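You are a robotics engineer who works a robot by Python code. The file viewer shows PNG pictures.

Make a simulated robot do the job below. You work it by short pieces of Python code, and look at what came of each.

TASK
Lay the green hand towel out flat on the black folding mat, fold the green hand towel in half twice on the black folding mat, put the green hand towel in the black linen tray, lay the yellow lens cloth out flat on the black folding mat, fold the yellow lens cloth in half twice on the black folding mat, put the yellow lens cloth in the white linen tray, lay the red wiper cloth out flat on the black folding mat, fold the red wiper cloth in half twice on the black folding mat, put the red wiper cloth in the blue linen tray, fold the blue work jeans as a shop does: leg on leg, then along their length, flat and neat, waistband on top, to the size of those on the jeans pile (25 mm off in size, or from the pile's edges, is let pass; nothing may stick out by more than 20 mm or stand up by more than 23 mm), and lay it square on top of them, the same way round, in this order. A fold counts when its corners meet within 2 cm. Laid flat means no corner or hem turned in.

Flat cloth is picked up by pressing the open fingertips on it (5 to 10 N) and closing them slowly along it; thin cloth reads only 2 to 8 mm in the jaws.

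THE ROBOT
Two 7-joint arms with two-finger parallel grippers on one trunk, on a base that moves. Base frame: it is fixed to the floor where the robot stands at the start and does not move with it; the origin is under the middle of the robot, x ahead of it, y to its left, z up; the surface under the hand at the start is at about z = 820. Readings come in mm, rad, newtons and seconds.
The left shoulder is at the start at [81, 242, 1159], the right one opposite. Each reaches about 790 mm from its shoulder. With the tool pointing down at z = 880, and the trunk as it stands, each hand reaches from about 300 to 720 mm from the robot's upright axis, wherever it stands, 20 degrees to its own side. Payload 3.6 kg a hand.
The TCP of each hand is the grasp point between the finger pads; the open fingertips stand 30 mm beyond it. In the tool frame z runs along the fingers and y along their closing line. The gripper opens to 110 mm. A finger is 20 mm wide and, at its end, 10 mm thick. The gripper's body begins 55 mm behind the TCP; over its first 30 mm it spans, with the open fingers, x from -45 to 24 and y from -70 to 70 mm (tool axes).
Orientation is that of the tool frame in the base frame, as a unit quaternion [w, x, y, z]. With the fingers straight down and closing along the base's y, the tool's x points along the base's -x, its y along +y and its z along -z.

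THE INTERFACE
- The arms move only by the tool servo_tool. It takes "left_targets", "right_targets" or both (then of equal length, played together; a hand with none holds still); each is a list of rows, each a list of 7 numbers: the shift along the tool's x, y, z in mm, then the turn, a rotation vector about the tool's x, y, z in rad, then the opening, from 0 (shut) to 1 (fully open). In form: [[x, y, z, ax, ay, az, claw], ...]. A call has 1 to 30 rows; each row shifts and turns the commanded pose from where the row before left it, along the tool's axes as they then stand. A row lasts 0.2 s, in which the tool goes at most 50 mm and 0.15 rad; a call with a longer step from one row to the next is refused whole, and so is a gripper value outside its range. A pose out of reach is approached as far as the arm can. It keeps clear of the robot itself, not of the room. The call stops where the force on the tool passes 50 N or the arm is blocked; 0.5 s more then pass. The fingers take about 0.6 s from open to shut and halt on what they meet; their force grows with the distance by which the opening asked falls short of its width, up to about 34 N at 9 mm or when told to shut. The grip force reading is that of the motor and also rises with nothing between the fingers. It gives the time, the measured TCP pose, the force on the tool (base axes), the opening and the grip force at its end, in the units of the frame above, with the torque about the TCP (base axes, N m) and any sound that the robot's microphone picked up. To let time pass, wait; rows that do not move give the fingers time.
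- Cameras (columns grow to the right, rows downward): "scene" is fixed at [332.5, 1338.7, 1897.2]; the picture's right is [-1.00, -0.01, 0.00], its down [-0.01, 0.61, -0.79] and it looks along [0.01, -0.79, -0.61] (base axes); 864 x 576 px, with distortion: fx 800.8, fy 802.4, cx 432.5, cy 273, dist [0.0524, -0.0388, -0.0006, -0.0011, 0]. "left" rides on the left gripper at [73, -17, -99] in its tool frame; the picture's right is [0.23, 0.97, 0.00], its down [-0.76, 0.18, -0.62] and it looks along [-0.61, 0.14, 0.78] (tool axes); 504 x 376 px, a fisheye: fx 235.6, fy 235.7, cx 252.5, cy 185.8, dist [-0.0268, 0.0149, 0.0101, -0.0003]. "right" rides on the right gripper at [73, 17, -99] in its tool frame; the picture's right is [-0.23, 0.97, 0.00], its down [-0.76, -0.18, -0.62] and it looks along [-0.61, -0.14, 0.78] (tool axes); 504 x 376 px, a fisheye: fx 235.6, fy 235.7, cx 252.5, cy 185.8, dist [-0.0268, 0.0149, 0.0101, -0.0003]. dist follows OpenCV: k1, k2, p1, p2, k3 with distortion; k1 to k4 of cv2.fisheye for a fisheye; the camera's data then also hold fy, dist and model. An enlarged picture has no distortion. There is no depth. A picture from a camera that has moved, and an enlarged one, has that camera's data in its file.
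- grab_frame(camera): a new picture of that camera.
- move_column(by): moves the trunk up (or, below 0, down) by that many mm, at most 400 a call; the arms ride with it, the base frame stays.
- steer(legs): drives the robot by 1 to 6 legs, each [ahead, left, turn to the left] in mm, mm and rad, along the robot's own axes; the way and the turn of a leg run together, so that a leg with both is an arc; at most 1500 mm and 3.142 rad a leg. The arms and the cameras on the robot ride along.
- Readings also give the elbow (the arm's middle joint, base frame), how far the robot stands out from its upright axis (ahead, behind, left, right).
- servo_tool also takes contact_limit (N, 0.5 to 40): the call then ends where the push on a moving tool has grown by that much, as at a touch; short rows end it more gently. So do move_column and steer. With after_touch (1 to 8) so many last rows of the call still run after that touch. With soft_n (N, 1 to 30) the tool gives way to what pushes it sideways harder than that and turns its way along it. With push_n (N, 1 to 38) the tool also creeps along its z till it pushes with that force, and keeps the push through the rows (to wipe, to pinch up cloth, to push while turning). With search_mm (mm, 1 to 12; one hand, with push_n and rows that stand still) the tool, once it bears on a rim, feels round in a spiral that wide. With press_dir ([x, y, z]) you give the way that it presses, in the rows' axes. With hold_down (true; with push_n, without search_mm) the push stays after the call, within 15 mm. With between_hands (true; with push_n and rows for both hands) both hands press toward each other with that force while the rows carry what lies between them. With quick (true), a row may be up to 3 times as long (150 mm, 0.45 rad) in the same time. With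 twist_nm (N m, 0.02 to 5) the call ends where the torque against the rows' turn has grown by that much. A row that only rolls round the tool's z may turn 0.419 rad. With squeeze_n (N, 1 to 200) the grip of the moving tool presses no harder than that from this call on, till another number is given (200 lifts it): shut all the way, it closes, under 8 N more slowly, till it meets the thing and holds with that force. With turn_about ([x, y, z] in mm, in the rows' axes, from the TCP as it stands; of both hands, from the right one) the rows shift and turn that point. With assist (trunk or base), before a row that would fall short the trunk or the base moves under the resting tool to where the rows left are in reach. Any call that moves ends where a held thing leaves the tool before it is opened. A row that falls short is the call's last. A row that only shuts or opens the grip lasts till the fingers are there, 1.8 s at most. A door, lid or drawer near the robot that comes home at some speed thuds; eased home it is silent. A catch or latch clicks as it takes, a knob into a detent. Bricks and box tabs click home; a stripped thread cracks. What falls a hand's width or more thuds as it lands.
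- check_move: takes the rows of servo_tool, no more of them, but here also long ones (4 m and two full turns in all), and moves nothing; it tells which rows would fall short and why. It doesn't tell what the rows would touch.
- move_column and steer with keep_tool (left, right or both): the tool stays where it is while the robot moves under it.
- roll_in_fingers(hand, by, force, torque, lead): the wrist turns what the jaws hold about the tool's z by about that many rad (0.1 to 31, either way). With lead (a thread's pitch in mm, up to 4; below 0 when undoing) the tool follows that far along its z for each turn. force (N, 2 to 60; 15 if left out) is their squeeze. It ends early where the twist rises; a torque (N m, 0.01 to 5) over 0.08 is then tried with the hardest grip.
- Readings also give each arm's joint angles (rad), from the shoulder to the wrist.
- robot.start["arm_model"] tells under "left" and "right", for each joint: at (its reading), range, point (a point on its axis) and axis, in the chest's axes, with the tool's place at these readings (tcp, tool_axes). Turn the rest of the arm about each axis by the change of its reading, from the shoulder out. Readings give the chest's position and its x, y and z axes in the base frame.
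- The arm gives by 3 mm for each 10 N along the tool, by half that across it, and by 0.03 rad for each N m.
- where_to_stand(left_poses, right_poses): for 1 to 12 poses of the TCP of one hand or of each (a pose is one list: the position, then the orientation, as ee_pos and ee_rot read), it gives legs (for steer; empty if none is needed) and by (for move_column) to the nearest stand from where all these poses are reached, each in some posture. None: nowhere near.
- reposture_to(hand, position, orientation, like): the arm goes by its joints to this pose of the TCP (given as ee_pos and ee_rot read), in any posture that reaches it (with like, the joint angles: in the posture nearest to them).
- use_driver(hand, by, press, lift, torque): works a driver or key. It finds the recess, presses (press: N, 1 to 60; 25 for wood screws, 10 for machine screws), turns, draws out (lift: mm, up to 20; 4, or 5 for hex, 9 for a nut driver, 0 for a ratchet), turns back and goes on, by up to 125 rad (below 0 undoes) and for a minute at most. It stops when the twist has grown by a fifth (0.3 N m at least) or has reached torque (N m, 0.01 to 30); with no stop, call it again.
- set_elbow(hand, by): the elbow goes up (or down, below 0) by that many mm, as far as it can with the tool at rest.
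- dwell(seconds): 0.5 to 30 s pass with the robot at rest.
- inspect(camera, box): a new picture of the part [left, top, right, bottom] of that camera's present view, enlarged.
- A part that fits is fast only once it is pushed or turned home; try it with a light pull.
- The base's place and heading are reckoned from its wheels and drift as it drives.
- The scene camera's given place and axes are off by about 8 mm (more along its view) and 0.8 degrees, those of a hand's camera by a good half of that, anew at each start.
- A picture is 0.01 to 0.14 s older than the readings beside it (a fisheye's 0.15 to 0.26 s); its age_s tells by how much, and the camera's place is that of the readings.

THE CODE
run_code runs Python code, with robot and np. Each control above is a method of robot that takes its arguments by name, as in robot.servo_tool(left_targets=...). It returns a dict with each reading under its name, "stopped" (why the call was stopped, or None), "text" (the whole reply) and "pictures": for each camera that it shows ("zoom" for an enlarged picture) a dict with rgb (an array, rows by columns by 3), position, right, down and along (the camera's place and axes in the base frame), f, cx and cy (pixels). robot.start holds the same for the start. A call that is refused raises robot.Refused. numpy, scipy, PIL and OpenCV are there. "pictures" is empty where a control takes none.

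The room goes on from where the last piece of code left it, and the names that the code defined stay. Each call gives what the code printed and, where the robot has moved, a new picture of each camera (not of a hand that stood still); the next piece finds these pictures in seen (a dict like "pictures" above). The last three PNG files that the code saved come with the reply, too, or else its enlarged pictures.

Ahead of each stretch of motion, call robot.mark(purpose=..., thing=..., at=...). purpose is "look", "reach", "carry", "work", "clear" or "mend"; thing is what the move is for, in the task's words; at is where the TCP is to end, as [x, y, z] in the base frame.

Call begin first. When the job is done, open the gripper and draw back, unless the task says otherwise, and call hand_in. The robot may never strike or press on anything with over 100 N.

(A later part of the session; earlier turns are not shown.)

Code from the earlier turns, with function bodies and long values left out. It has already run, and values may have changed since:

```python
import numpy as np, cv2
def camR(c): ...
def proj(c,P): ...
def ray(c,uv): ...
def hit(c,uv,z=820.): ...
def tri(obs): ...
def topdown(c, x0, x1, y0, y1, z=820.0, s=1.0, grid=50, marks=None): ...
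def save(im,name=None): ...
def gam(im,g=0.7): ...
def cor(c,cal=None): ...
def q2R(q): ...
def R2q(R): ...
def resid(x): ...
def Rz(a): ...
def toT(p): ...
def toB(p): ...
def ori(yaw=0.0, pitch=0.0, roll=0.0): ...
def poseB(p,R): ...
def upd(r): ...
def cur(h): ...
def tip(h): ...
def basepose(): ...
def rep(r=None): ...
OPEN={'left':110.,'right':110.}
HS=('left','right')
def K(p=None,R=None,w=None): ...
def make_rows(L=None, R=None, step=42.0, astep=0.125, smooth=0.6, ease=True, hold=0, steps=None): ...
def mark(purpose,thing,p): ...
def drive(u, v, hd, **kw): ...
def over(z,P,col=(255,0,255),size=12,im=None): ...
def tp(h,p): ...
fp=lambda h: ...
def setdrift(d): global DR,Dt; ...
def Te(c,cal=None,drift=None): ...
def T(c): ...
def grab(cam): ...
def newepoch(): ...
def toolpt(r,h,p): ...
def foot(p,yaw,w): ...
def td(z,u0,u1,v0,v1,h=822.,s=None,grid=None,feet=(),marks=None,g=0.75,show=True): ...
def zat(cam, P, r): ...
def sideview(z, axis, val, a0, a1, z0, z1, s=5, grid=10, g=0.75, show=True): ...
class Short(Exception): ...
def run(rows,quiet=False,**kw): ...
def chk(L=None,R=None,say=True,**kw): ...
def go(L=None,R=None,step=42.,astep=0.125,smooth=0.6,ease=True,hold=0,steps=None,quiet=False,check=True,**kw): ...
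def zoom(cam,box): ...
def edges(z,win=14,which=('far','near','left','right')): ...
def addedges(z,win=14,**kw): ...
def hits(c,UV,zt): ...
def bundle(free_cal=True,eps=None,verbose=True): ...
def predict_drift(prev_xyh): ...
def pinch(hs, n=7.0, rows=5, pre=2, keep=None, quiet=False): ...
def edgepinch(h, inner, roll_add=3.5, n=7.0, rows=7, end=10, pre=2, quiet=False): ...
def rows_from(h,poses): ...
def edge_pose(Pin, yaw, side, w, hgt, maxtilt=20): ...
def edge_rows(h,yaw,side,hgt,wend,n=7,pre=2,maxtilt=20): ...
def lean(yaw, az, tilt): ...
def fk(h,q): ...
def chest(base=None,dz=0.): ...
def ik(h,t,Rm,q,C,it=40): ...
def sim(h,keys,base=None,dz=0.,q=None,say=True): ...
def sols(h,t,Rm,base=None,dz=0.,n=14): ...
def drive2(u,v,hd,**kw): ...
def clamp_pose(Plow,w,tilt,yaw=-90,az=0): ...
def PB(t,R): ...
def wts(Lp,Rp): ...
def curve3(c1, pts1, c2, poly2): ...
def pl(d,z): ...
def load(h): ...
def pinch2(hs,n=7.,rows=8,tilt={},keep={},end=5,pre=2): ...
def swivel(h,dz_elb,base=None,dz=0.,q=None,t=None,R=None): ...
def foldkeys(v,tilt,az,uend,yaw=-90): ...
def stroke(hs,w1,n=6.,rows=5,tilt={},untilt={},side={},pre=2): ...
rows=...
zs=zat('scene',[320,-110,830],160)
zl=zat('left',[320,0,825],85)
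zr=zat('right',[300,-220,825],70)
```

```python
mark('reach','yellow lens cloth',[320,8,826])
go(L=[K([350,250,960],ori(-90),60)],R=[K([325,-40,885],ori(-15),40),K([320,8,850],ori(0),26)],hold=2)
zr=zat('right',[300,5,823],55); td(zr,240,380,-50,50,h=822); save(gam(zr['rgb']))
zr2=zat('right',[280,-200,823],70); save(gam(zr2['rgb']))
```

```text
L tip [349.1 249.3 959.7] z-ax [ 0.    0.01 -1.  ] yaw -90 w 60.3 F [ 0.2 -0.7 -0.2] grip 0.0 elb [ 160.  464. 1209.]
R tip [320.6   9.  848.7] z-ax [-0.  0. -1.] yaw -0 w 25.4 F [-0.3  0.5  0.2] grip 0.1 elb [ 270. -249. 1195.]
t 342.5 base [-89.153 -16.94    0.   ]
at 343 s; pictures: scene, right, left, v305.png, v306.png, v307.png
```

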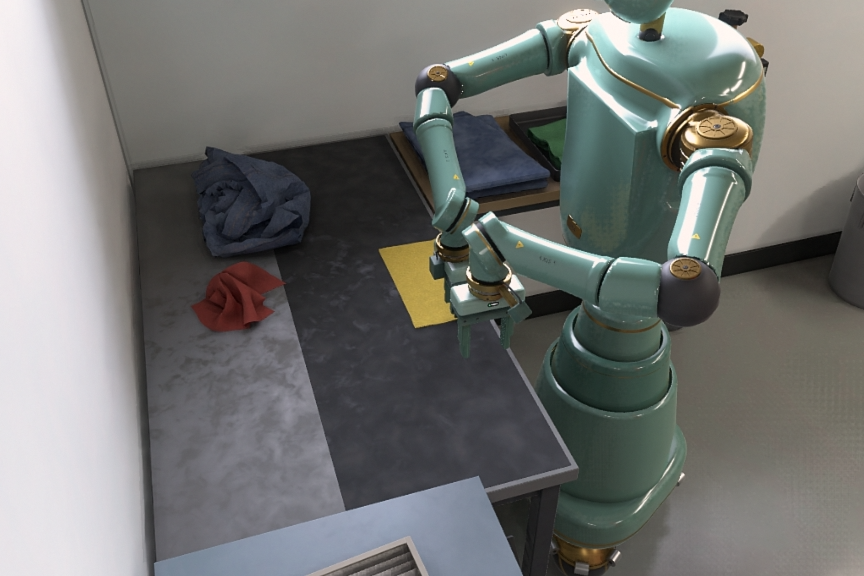

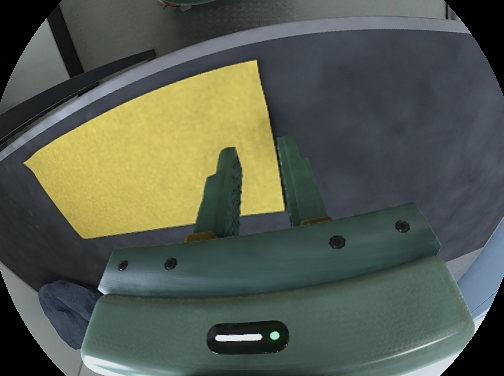

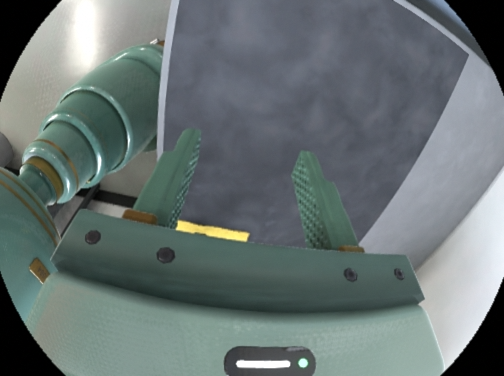

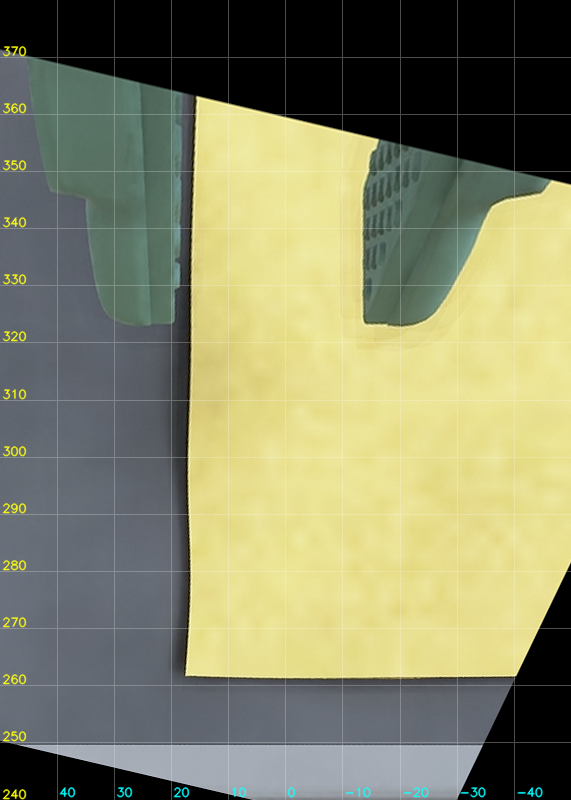

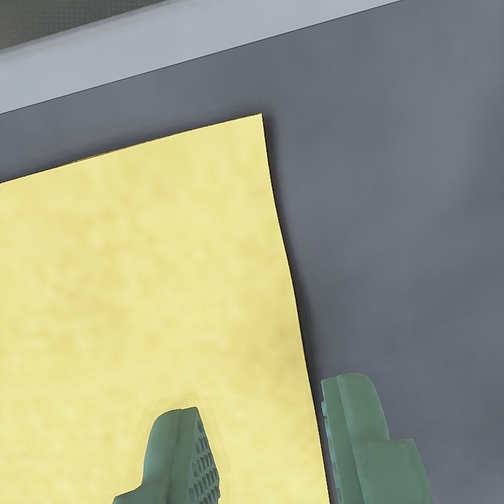

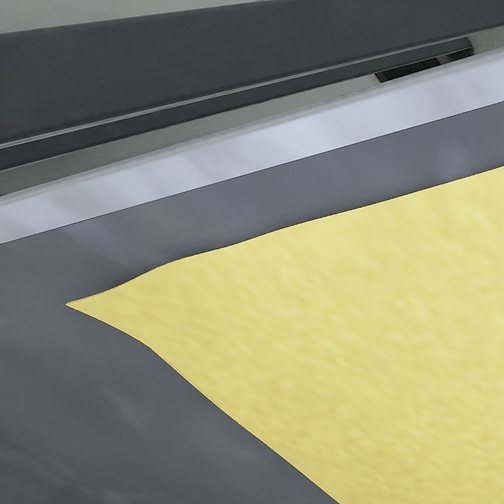

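```python
mark('work','yellow lens cloth',[320,-8,822])
go(R=[K([320,5.5,825],ori(0,0,0),30)],step=14,quiet=True)
run({'right_targets':[[0,0,0,0,0,0,OPEN['right']/110]]*4},push_n=7)
load('right')
zr=zat('right',[315,5,823],35); td(zr,280,350,-30,40,h=821)
```

```text
L tip [348.7 249.1 959.8] z-ax [ 0.    0.01 -1.  ] yaw -90 w 60.3 F [1.  0.4 0. ] grip 0.2 elb [ 160.  464. 1209.]
R tip [320.6   4.5 821.4] z-ax [-0.  0. -1.] yaw -0 w 29.7 F [-0.3 -1.6  7.2] grip 0.3 elb [ 267. -246. 1178.]
t 344.4 base [-89.153 -16.94    0.   ]
right Fz 7.2 torque [-0.053  0.035  0.01 ] centre of load along +y -7 mm y-axis [0. 1. 0.]
at 344 s; pictures: scene, right, v308.png
```

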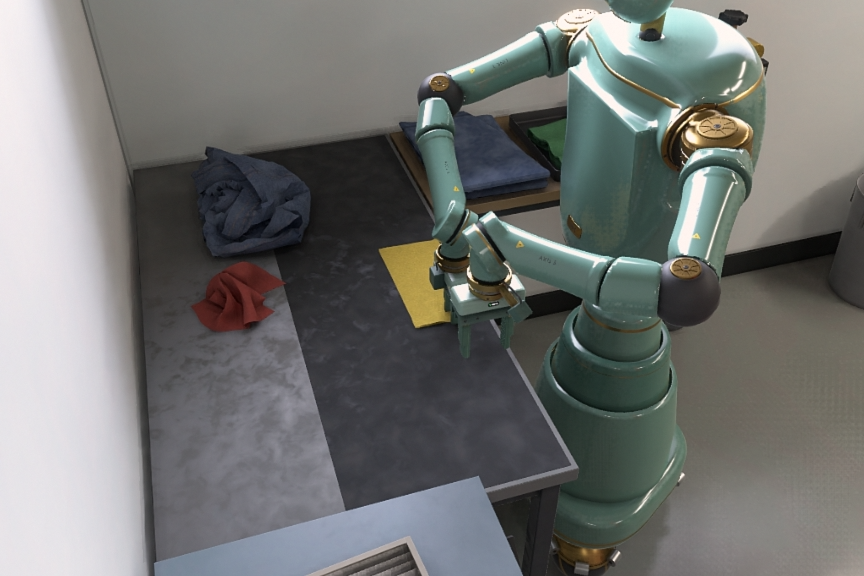

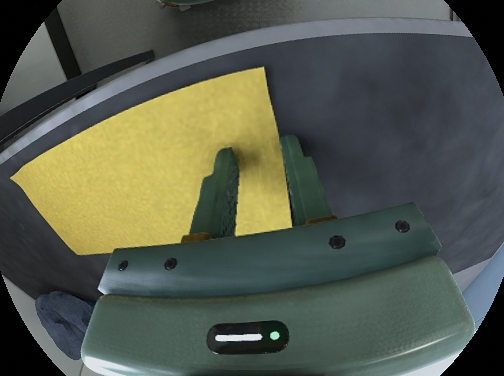

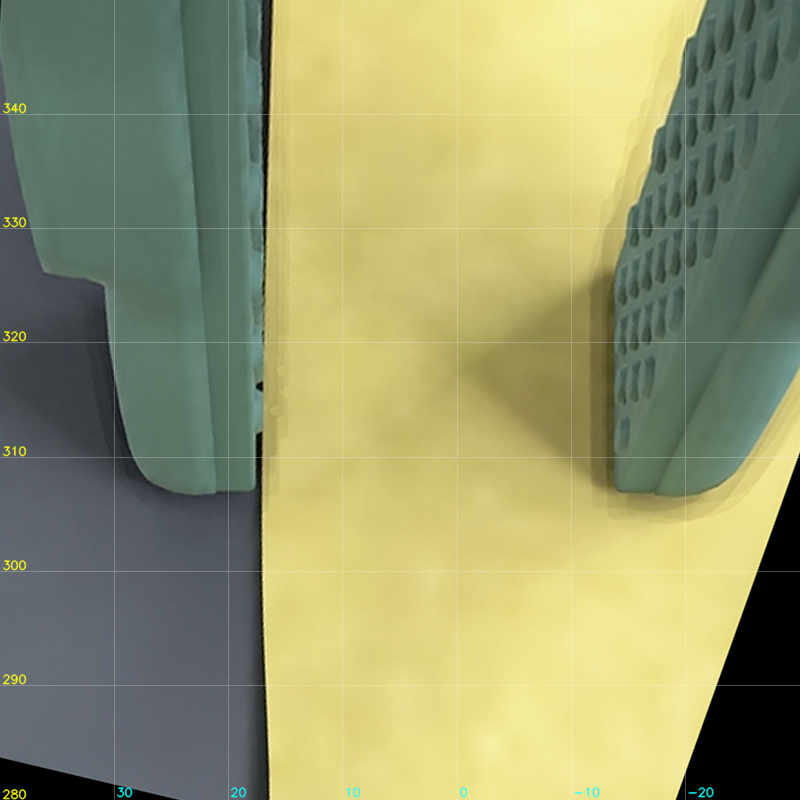

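```python
pinch2(['right'],7,6,tilt={'right':.006},keep={'right':-1},end=4,pre=1)
zr=zat('right',tip('right')+[0,0,8],35); save(gam(zr['rgb']))
zl=zat('left',tip('right')+[0,0,8],70); save(gam(zl['rgb']))
```

```text
L tip [348.8 249.3 959.7] z-ax [ 0.    0.01 -1.  ] yaw -90 w 60.3 F [0.1 0.6 0. ] grip 0.0 elb [ 160.  464. 1209.]
R tip [319.4  -7.6 821.7] z-ax [-0. -0. -1.] yaw 0 w 0.1 F [0.4 1.8 6.3] grip 23.3 elb [ 265. -261. 1177.]
t 346.4 base [-89.153 -16.94    0.   ]
at 346 s; pictures: scene, right, v309.png, v310.png
```

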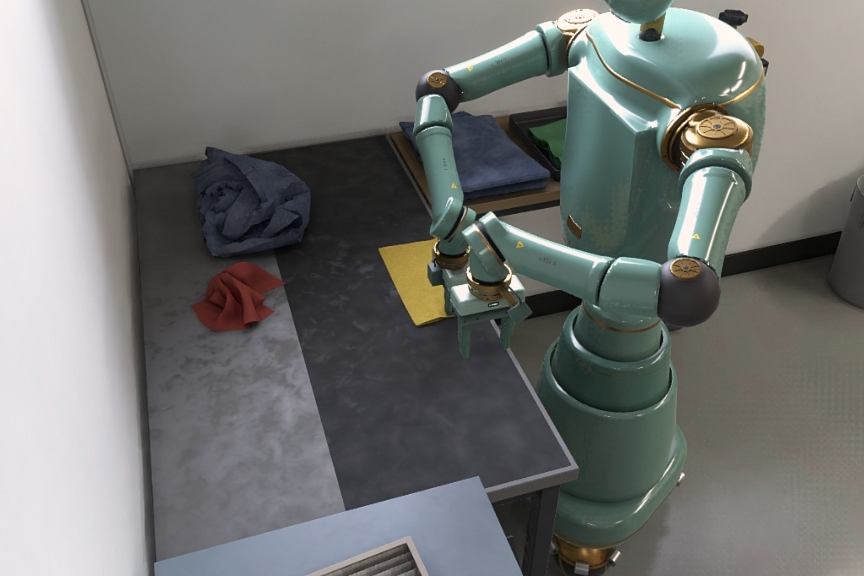

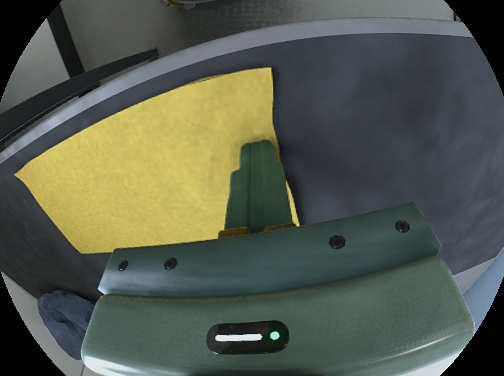

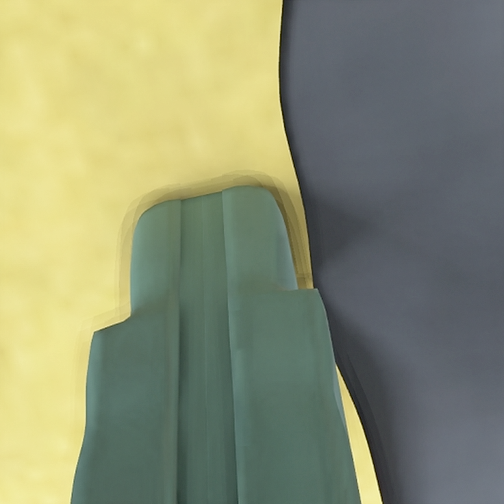

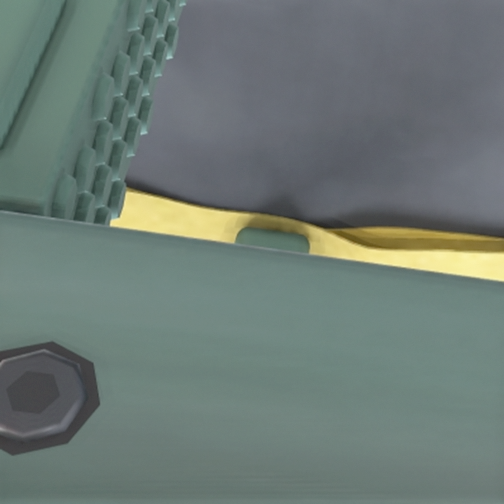

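```python
mark('mend','yellow lens cloth',[330,-118,860])
go(R=[K(tip('right')+[0,0,20]),K([330,-118,875],ori(0),86)],steps=[18,42],hold=2)
zr=zoom('right',[40,20,470,260]); td(zr,240,420,-280,40,h=822,feet=[((330,-118),0,89)])
zs=zat('scene',[330,-118,823],160); td(zs,240,420,-280,40,h=822)
zr2=zat('right',[280,-10,823],50); save(gam(zr2['rgb']))
```

```text
L tip [349.  249.5 959.6] z-ax [ 0.    0.01 -1.  ] yaw -90 w 60.3 F [-0.4 -0.1 -0.3] grip 0.1 elb [ 160.  464. 1209.]
R tip [ 329.8 -119.5  872.8] z-ax [ 0. -0. -1.] yaw -0 w 85.4 F [ 0.1 -0.4  0.2] grip 0.1 elb [ 258. -365. 1230.]
t 347.9 base [-89.153 -16.94    0.   ]
at 348 s; pictures: scene, right, v311.png, v312.png, v313.png
```

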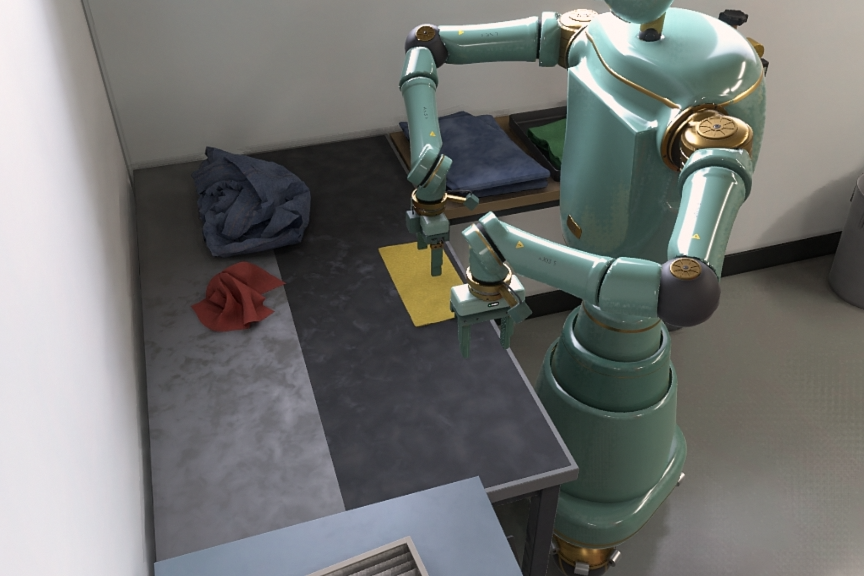

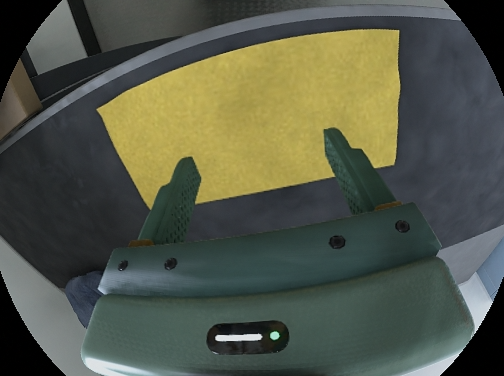

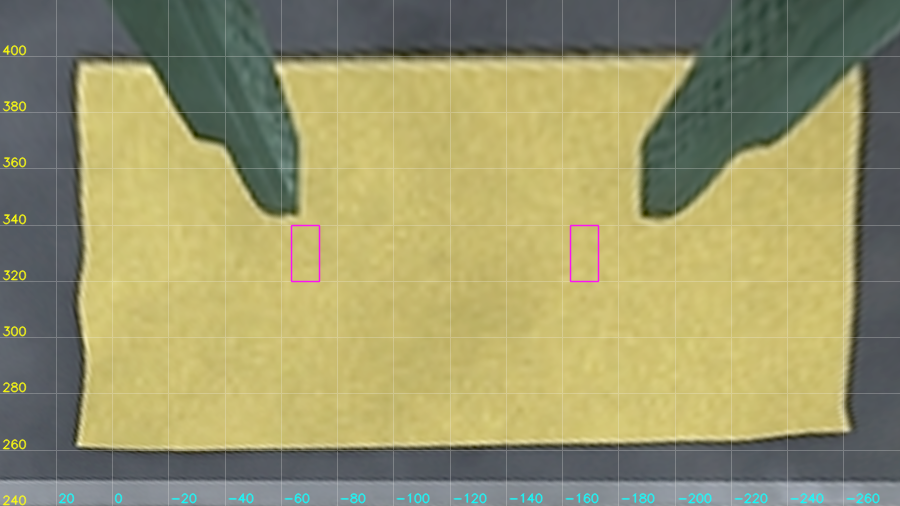

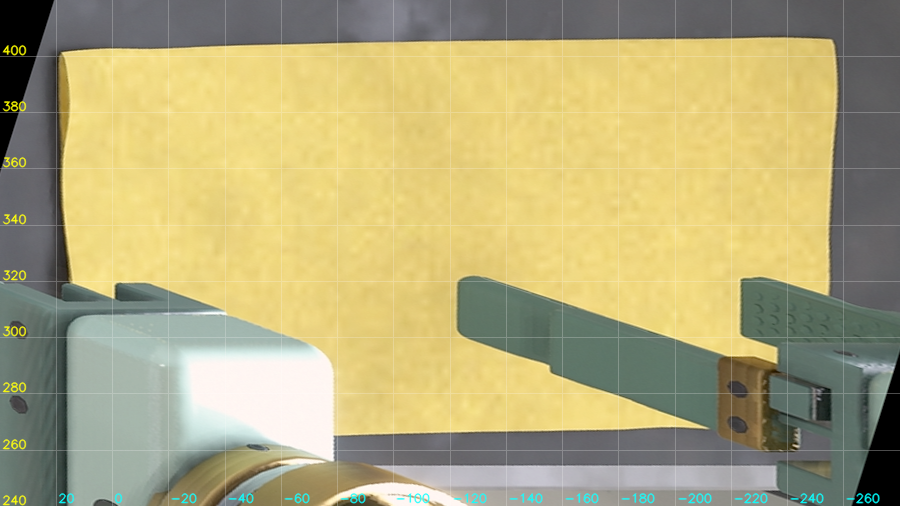

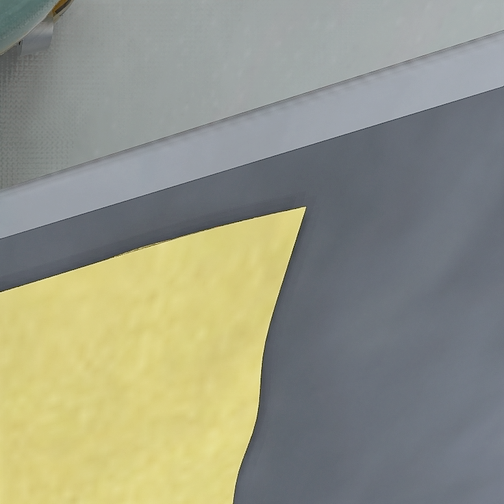

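```python
mark('work','yellow lens cloth',[331,-122.5,822])
go(R=[K([331,-122.5,825.5],ori(0.8),86)],step=20,quiet=True)
run({'right_targets':[[0,0,0,0,0,0,OPEN['right']/110]]*4},push_n=8)
load('right')
zr=zoom('right',[20,20,490,260]); td(zr,240,420,-280,40,h=821.5,grid=10)
```

```text
L tip [348.5 249.2 959.7] z-ax [ 0.    0.01 -1.  ] yaw -90 w 60.3 F [-0.1  0.7 -0.2] grip 0.1 elb [ 160.  464. 1209.]
R tip [ 331.6 -122.1  822.6] z-ax [-0. -0. -1.] yaw 1 w 85.3 F [-1.2 -2.   9.5] grip 0.1 elb [ 253. -355. 1198.]
t 350.0 base [-89.185 -17.035   0.   ]
right Fz 9.5 torque [ 0.143 -0.013  0.02 ] centre of load along +y 15 mm y-axis [-0.012  1.    -0.002]
at 350 s; pictures: scene, right, v314.png
```

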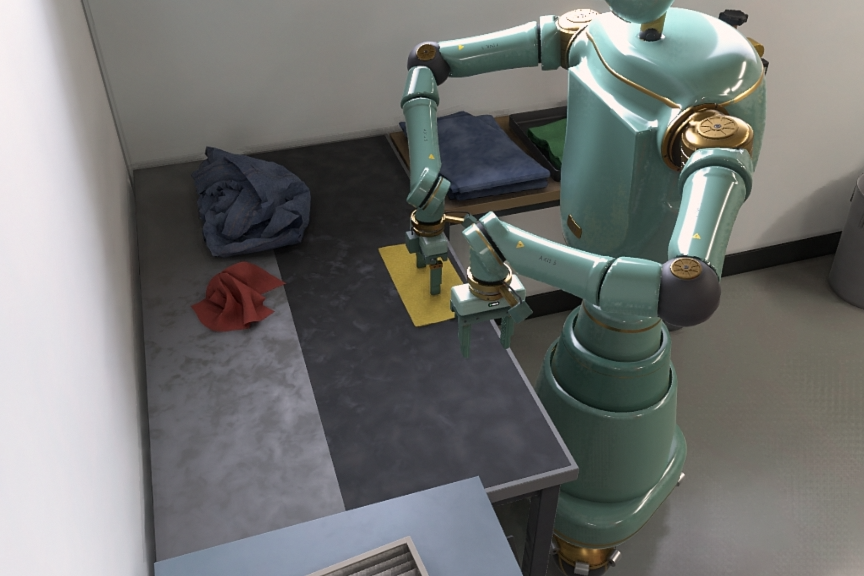

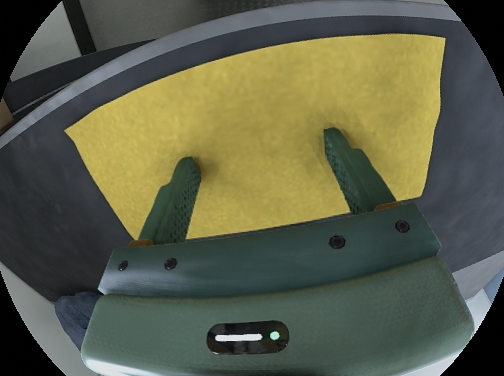

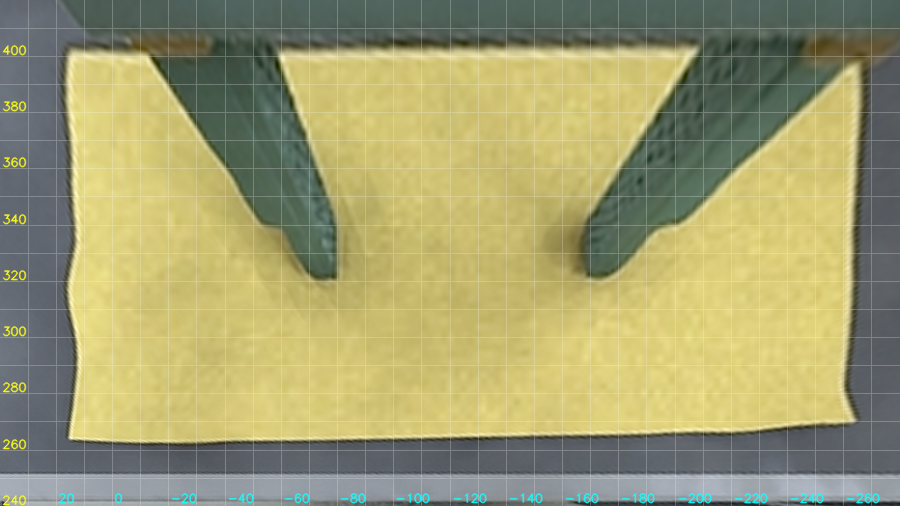

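```python
pinch2(['right'],8,10,tilt={'right':-.003},pre=1)
zr=zoom('right',[110,30,410,250]); save(gam(zr['rgb'])); td(zr,240,420,-260,20,h=821.5,grid=10)
zr2=zat('right',[275,-122,845],45); save(gam(zr2['rgb']))
```

```text
L tip [348.8 249.6 959.6] z-ax [ 0.    0.01 -1.  ] yaw -90 w 60.3 F [-0.3  0.2  1. ] grip 0.0 elb [ 160.  464. 1209.]
R tip [ 331.7 -121.7  822.7] z-ax [ 0.    0.01 -1.  ] yaw 1 w 2.6 F [-0.4  0.3  6.6] grip 11.3 elb [ 257. -357. 1198.]
t 359.4 base [-89.153 -16.94    0.   ]
at 359 s; pictures: scene, right, v315.png, v316.png, v317.png
```

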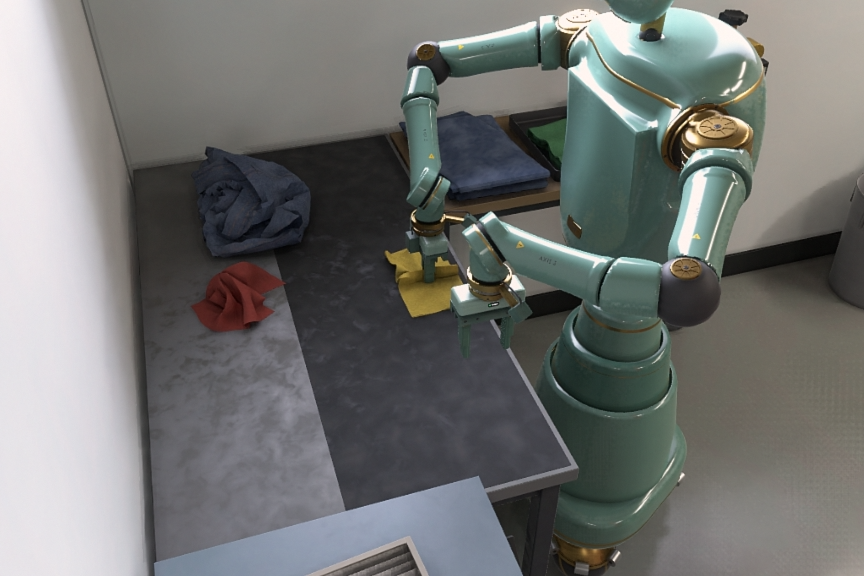

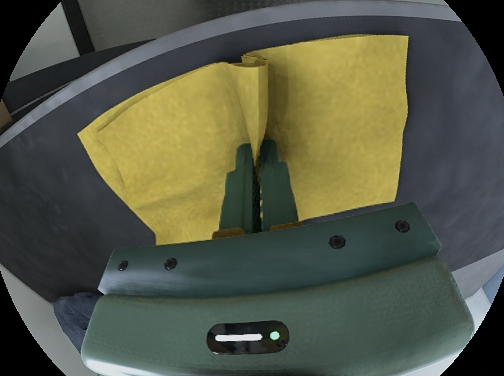

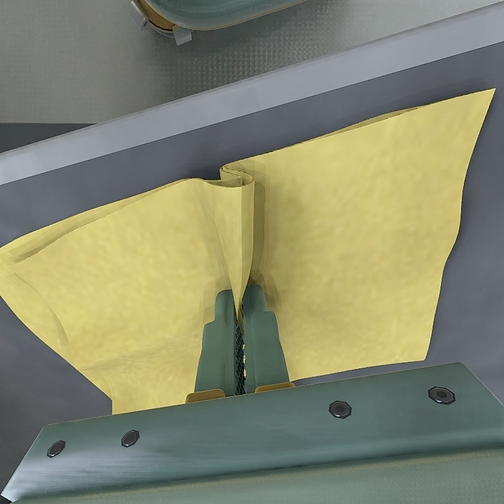

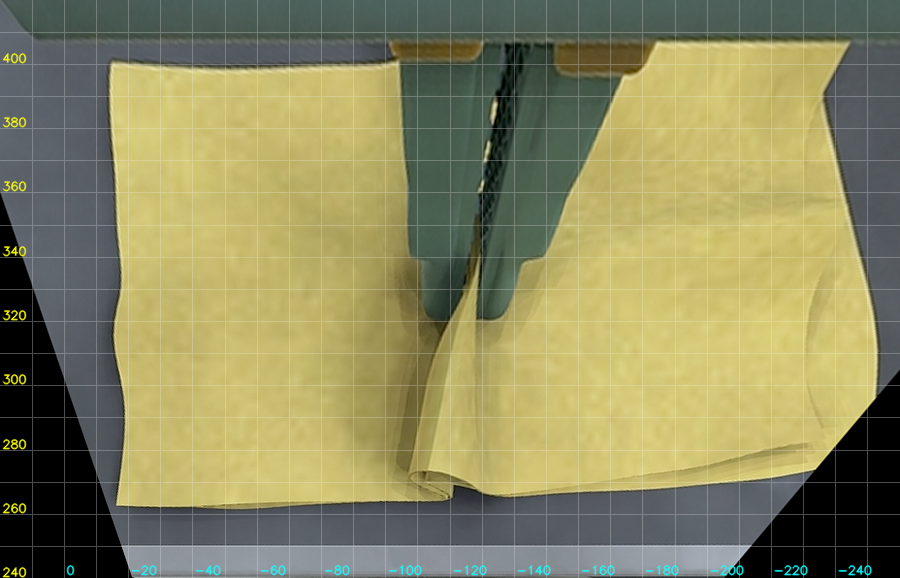

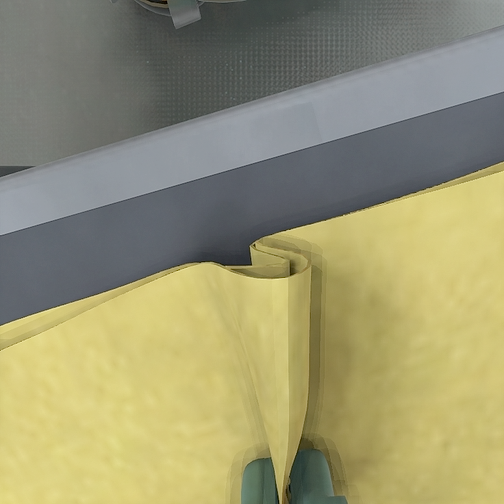

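```python
mark('mend','yellow lens cloth',tip('right'))
run({'right_targets':[[0,0,0,0,0,0,w/110] for w in np.linspace(10,76,8)]},push_n=7)
load('right')
zr=zoom('right',[20,20,490,260]); td(zr,240,420,-280,40,h=821.5,grid=10)
zr2=zat('right',[275,-122,830],70); save(gam(zr2['rgb']))
zs=zat('scene',[330,-150,823],130); save(gam(zs['rgb']))
```

```text
L tip [349.1 249.5 959.5] z-ax [ 0.    0.01 -1.  ] yaw -90 w 60.3 F [0.1 0.2 0. ] grip 0.1 elb [ 160.  464. 1209.]
R tip [ 331.8 -121.5  822.6] z-ax [ 0.01  0.   -1.  ] yaw 1 w 75.6 F [ 1.  -0.4  7.1] grip 0.0 elb [ 256. -353. 1196.]
t 367.4 base [-89.153 -16.94    0.   ]
right Fz 7.1 torque [-0.055  0.056  0.01 ] centre of load along +y -8 mm y-axis [-0.014  1.     0.001]
at 367 s; pictures: scene, right, v318.png, v319.png, v320.png
```

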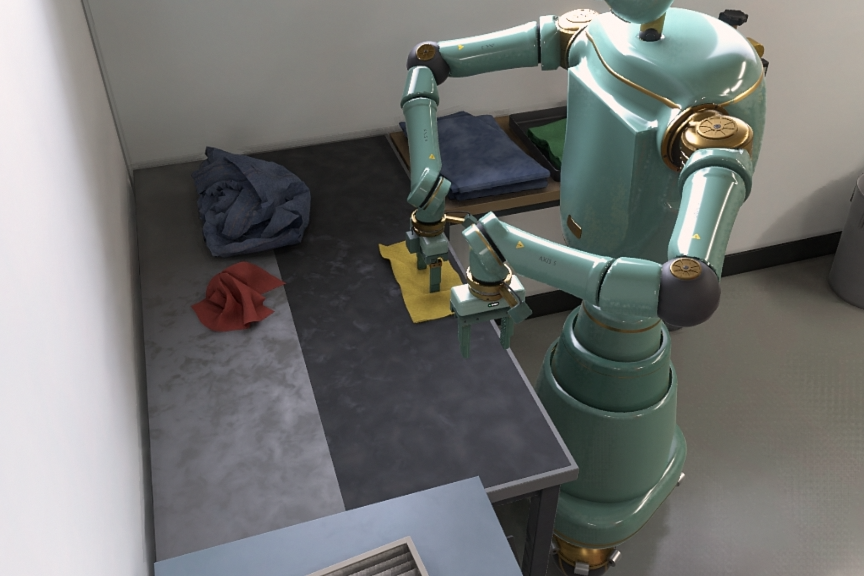

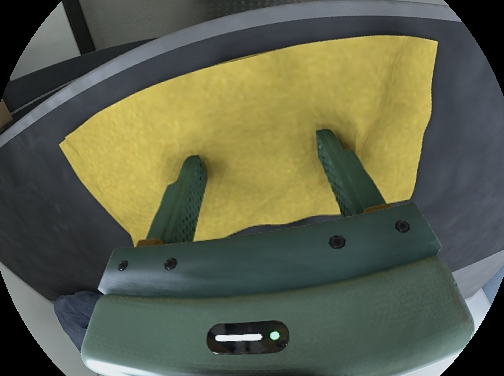

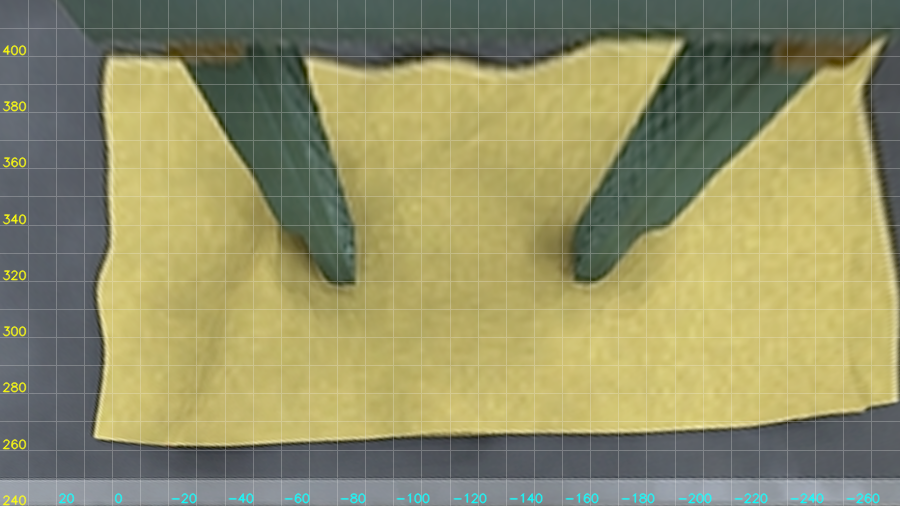

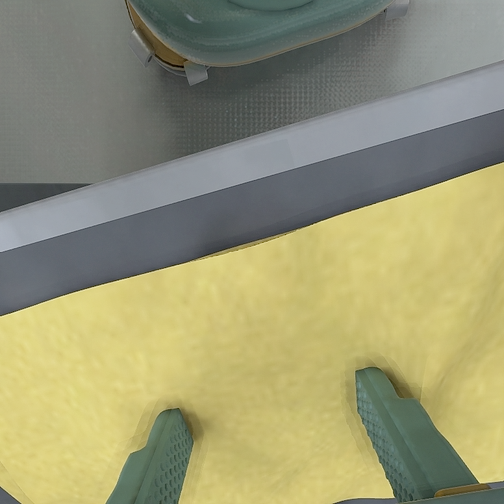

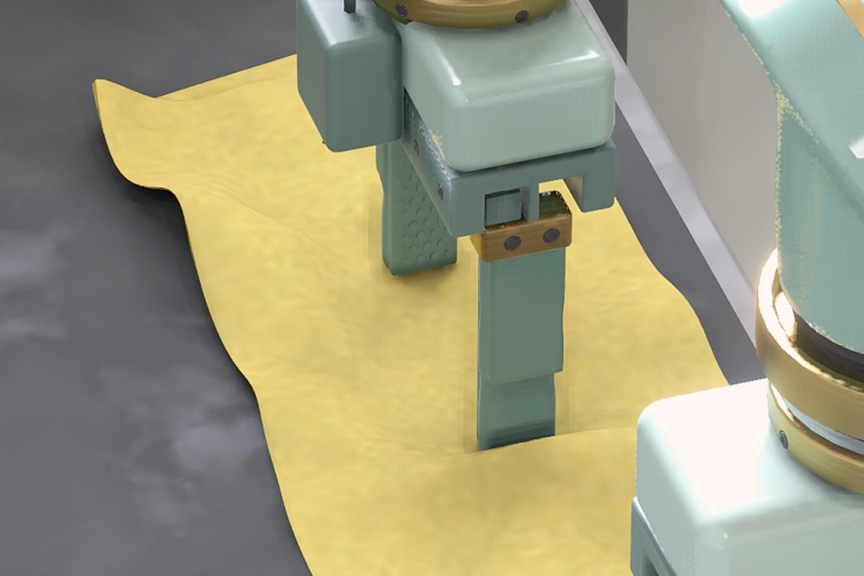

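```python
mark('mend','yellow lens cloth',[340,-128,865])
go(R=[K([340,-128,865],None,86)],step=25,hold=3)
zr=zoom('right',[20,20,490,260]); td(zr,240,420,-295,25,h=821.5,grid=10)
zr2=zat('right',[330,-250,823],80); td(zr2,240,420,-300,-180,h=821.5,grid=10)
zs=zat('scene',[330,-150,823],150); save(gam(zs['rgb']))
```

```text
L tip [349.1 249.4 959.6] z-ax [ 0.    0.01 -1.  ] yaw -90 w 60.3 F [-0.3  0.3  0.5] grip 0.1 elb [ 160.  464. 1209.]
R tip [ 339.6 -129.1  862.2] z-ax [-0.    0.01 -1.  ] yaw 1 w 86.0 F [-0.8  0.2 -1.2] grip 0.0 elb [ 255. -366. 1225.]
t 369.0 base [-89.153 -16.94    0.   ]
at 369 s; pictures: scene, right, v321.png, v322.png, v323.png
```

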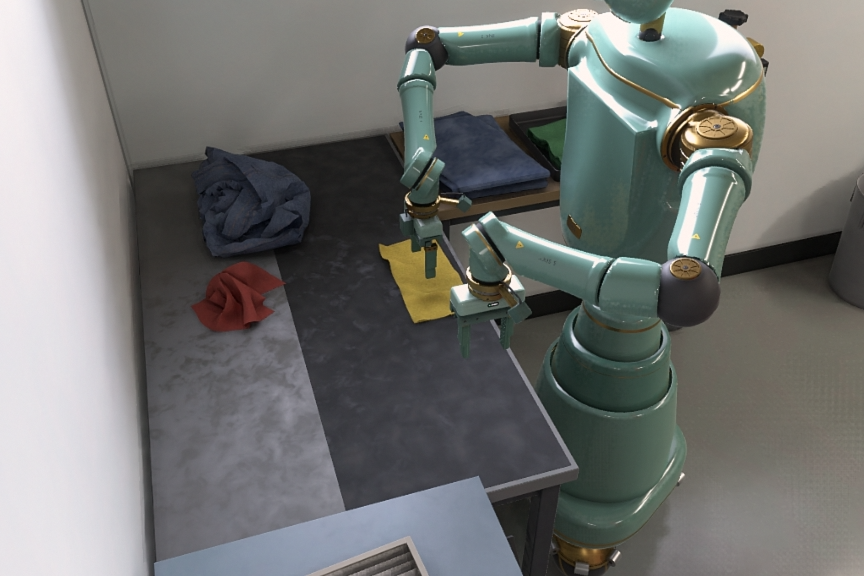

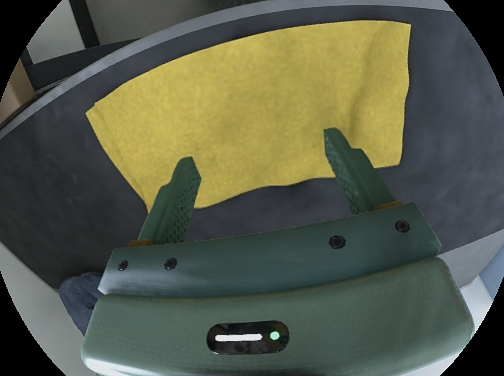

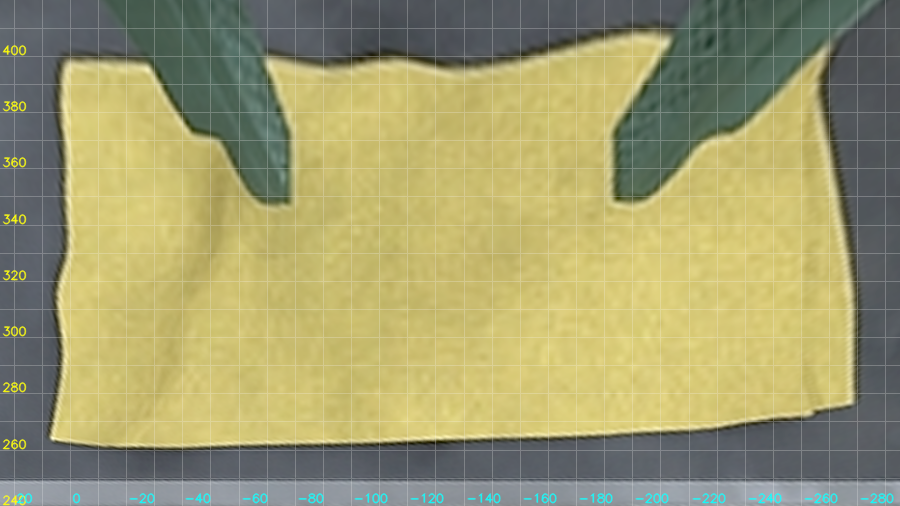

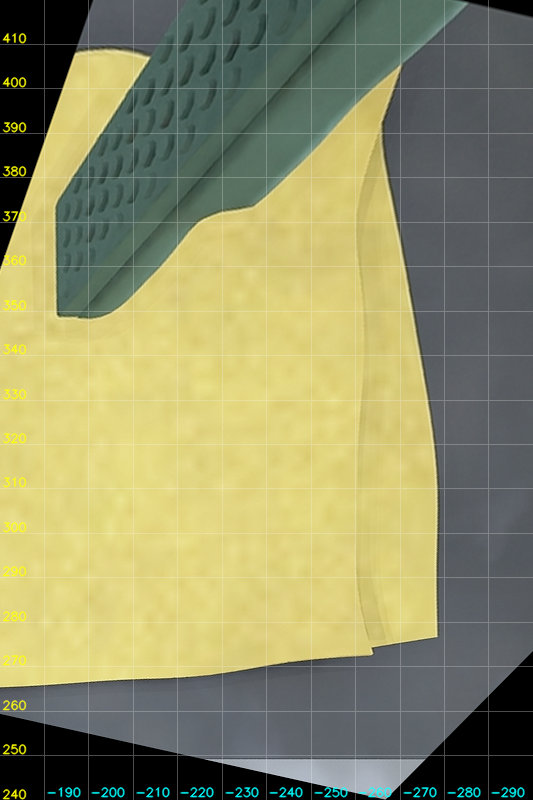

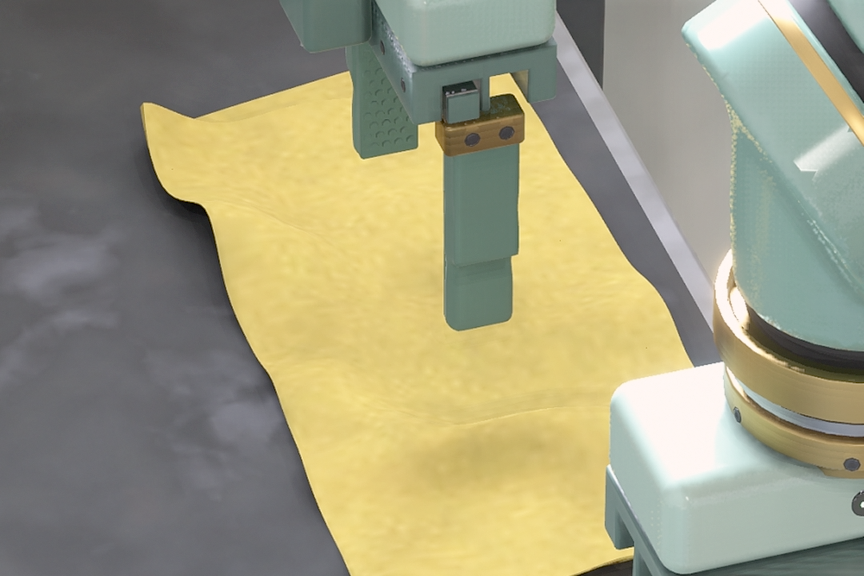

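```python
mark('mend','yellow lens cloth',[300,-261,823])
go(R=[K([305,-255,850],ori(0,0,0.5),30),K([302,-261,830])],steps=[42,14],hold=2,quiet=True)
zr=zat('right',[295,-265,823],40); td(zr,260,340,-300,-220,h=821.5); rep()
```

```text
L tip [349.1 249.4 959.6] z-ax [ 0.    0.01 -1.  ] yaw -90 w 60.3 F [0.5 0.6 0.4] grip 0.1 elb [ 160.  464. 1209.]
R tip [ 300.3 -261.2  829.1] z-ax [ 0.  0. -1.] yaw -0 w 29.7 F [-0.1 -0.3 -0.2] grip 0.1 elb [ 195. -467. 1223.]
t 370.7 base [-89.153 -16.94    0.   ]
at 371 s; pictures: scene, right, v324.png
```

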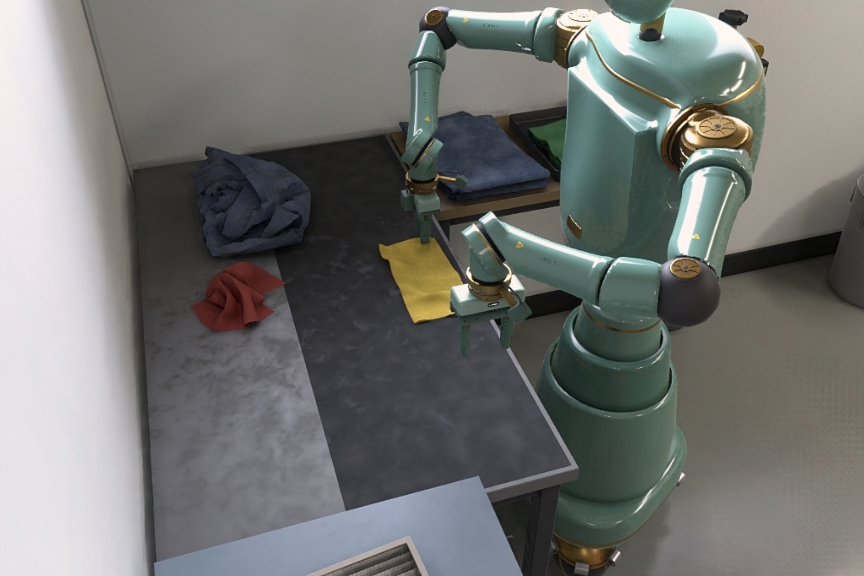

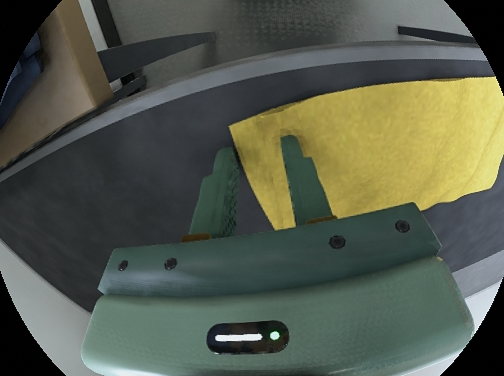

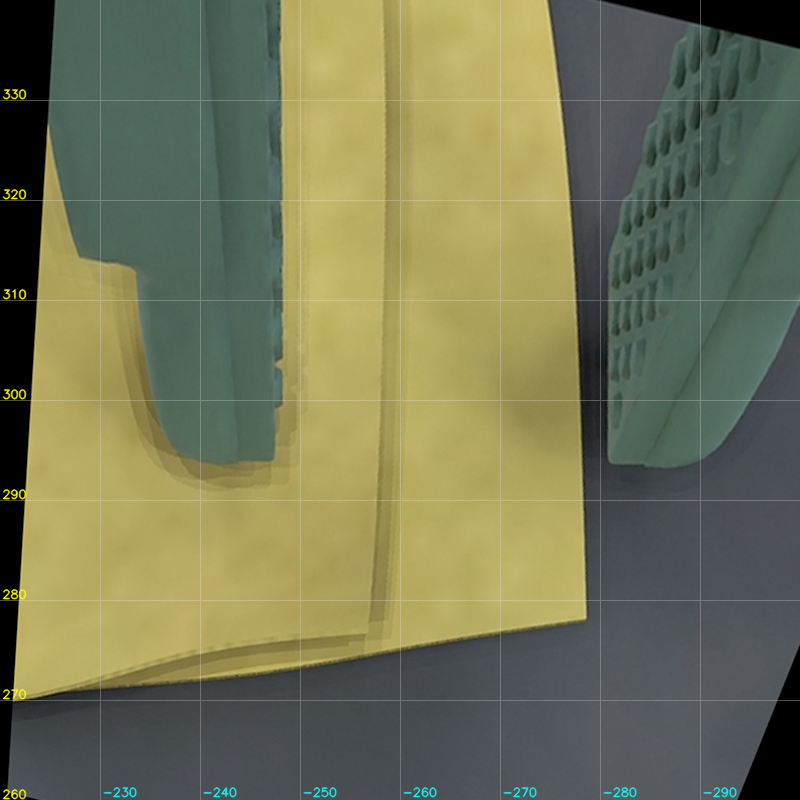

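```python
go(R=[K([301,-260,824.5])],step=8,quiet=True)
rows=[[0,0,0,-.004,0,0,30/110]]*3+[[0,-2.1,0,0,0,0,(30-4.2*(i+1))/110] for i in range(5)]
run({'right_targets':rows},push_n=6); load('right')
zr=zat('right',[295,-265,823],45); td(zr,260,340,-300,-220,h=821.5)
zr=zoom('right',[200,30,504,260]); td(zr,240,420,-295,25,h=821.5,grid=10)
```

```text
L tip [349.  249.5 959.6] z-ax [ 0.    0.01 -1.  ] yaw -90 w 60.3 F [-0.7 -0.7  0.1] grip 0.1 elb [ 160.  464. 1209.]
R tip [ 302.7 -269.6  822.2] z-ax [ 0.01  0.02 -1.  ] yaw -0 w 8.1 F [ 0.4 -0.4  6.6] grip 0.1 elb [ 188. -480. 1217.]
t 373.5 base [-89.153 -16.94    0.   ]
right Fz 6.6 torque [0.054 0.019 0.01 ] centre of load along +y 8 mm y-axis [0.    1.    0.021]
at 374 s; pictures: scene, right, v325.png, v326.png
```

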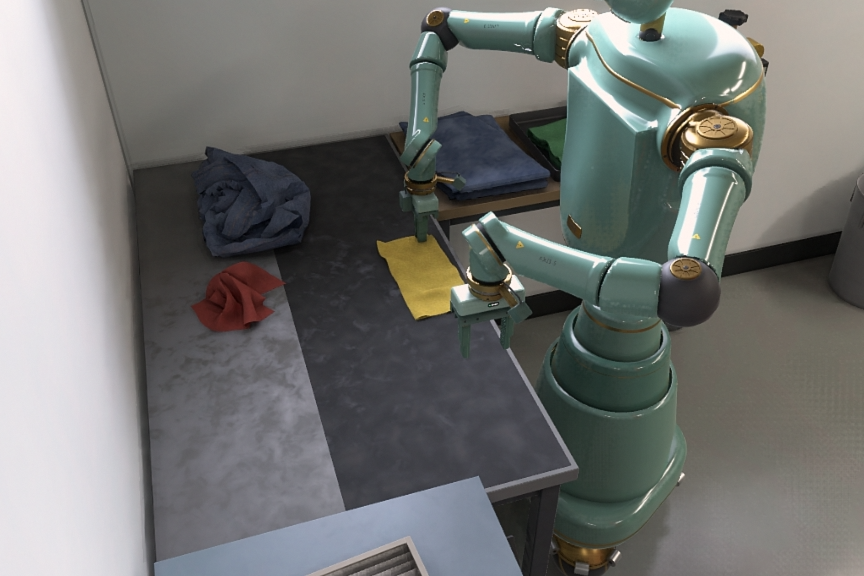

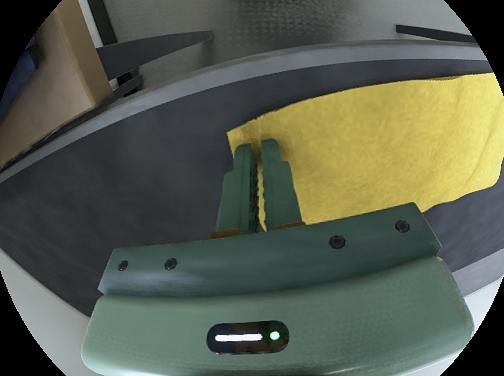

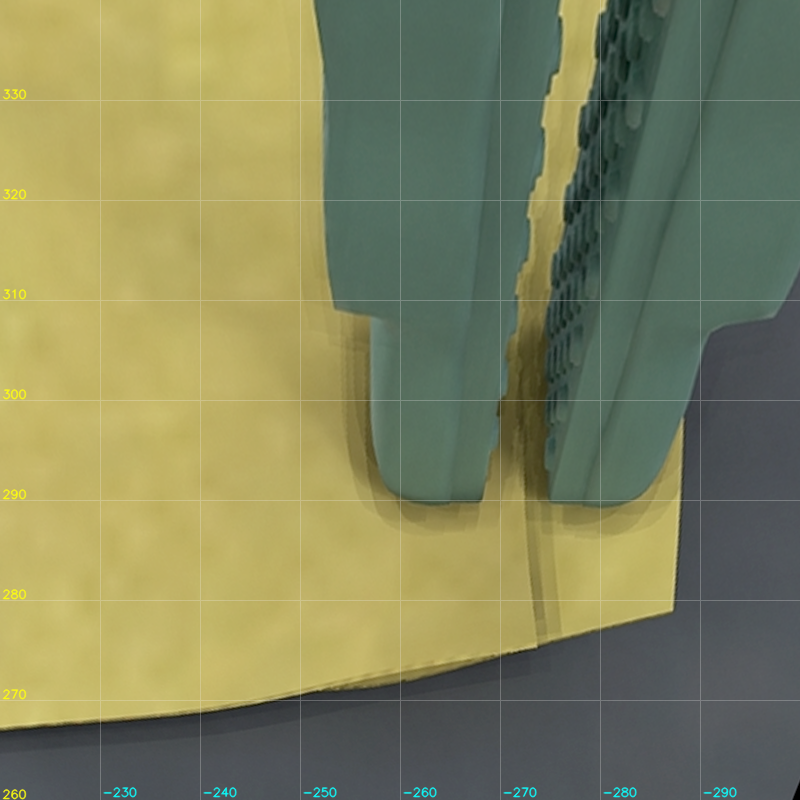

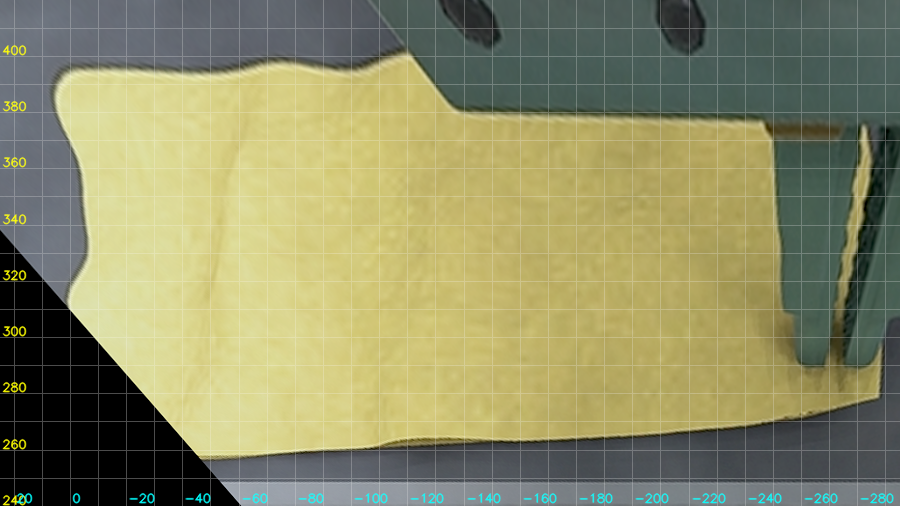

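```python
mark('reach','yellow lens cloth',[338,-200,823])
go(R=[K(tip('right')+[0,0,16],None,12),K([336,-205,848],ori(4),80),K([338,-200,826])],steps=[14,35,12],smooth=0.3,quiet=True)
run({'right_targets':[[0,0,0,0,0,0,80/110]]*3},push_n=4); load('right')
zr=zoom('right',[20,20,490,260]); td(zr,240,430,-310,30,h=821.5,grid=10)
```

```text
L tip [349.  249.6 959.4] z-ax [ 0.    0.01 -1.  ] yaw -90 w 60.3 F [ 0.4 -0.1 -0.4] grip 0.0 elb [ 160.  464. 1209.]
R tip [ 338.1 -198.9  822.7] z-ax [-0.01 -0.   -1.  ] yaw 4 w 79.6 F [ 0.3 -0.6  4.6] grip 0.1 elb [ 234. -410. 1210.]
t 376.1 base [-89.153 -16.94    0.   ]
right Fz 4.6 torque [ 0.035 -0.008 -0.   ] centre of load along +y 8 mm y-axis [-0.065  0.998 -0.003]
at 376 s; pictures: scene, right, v327.png
```

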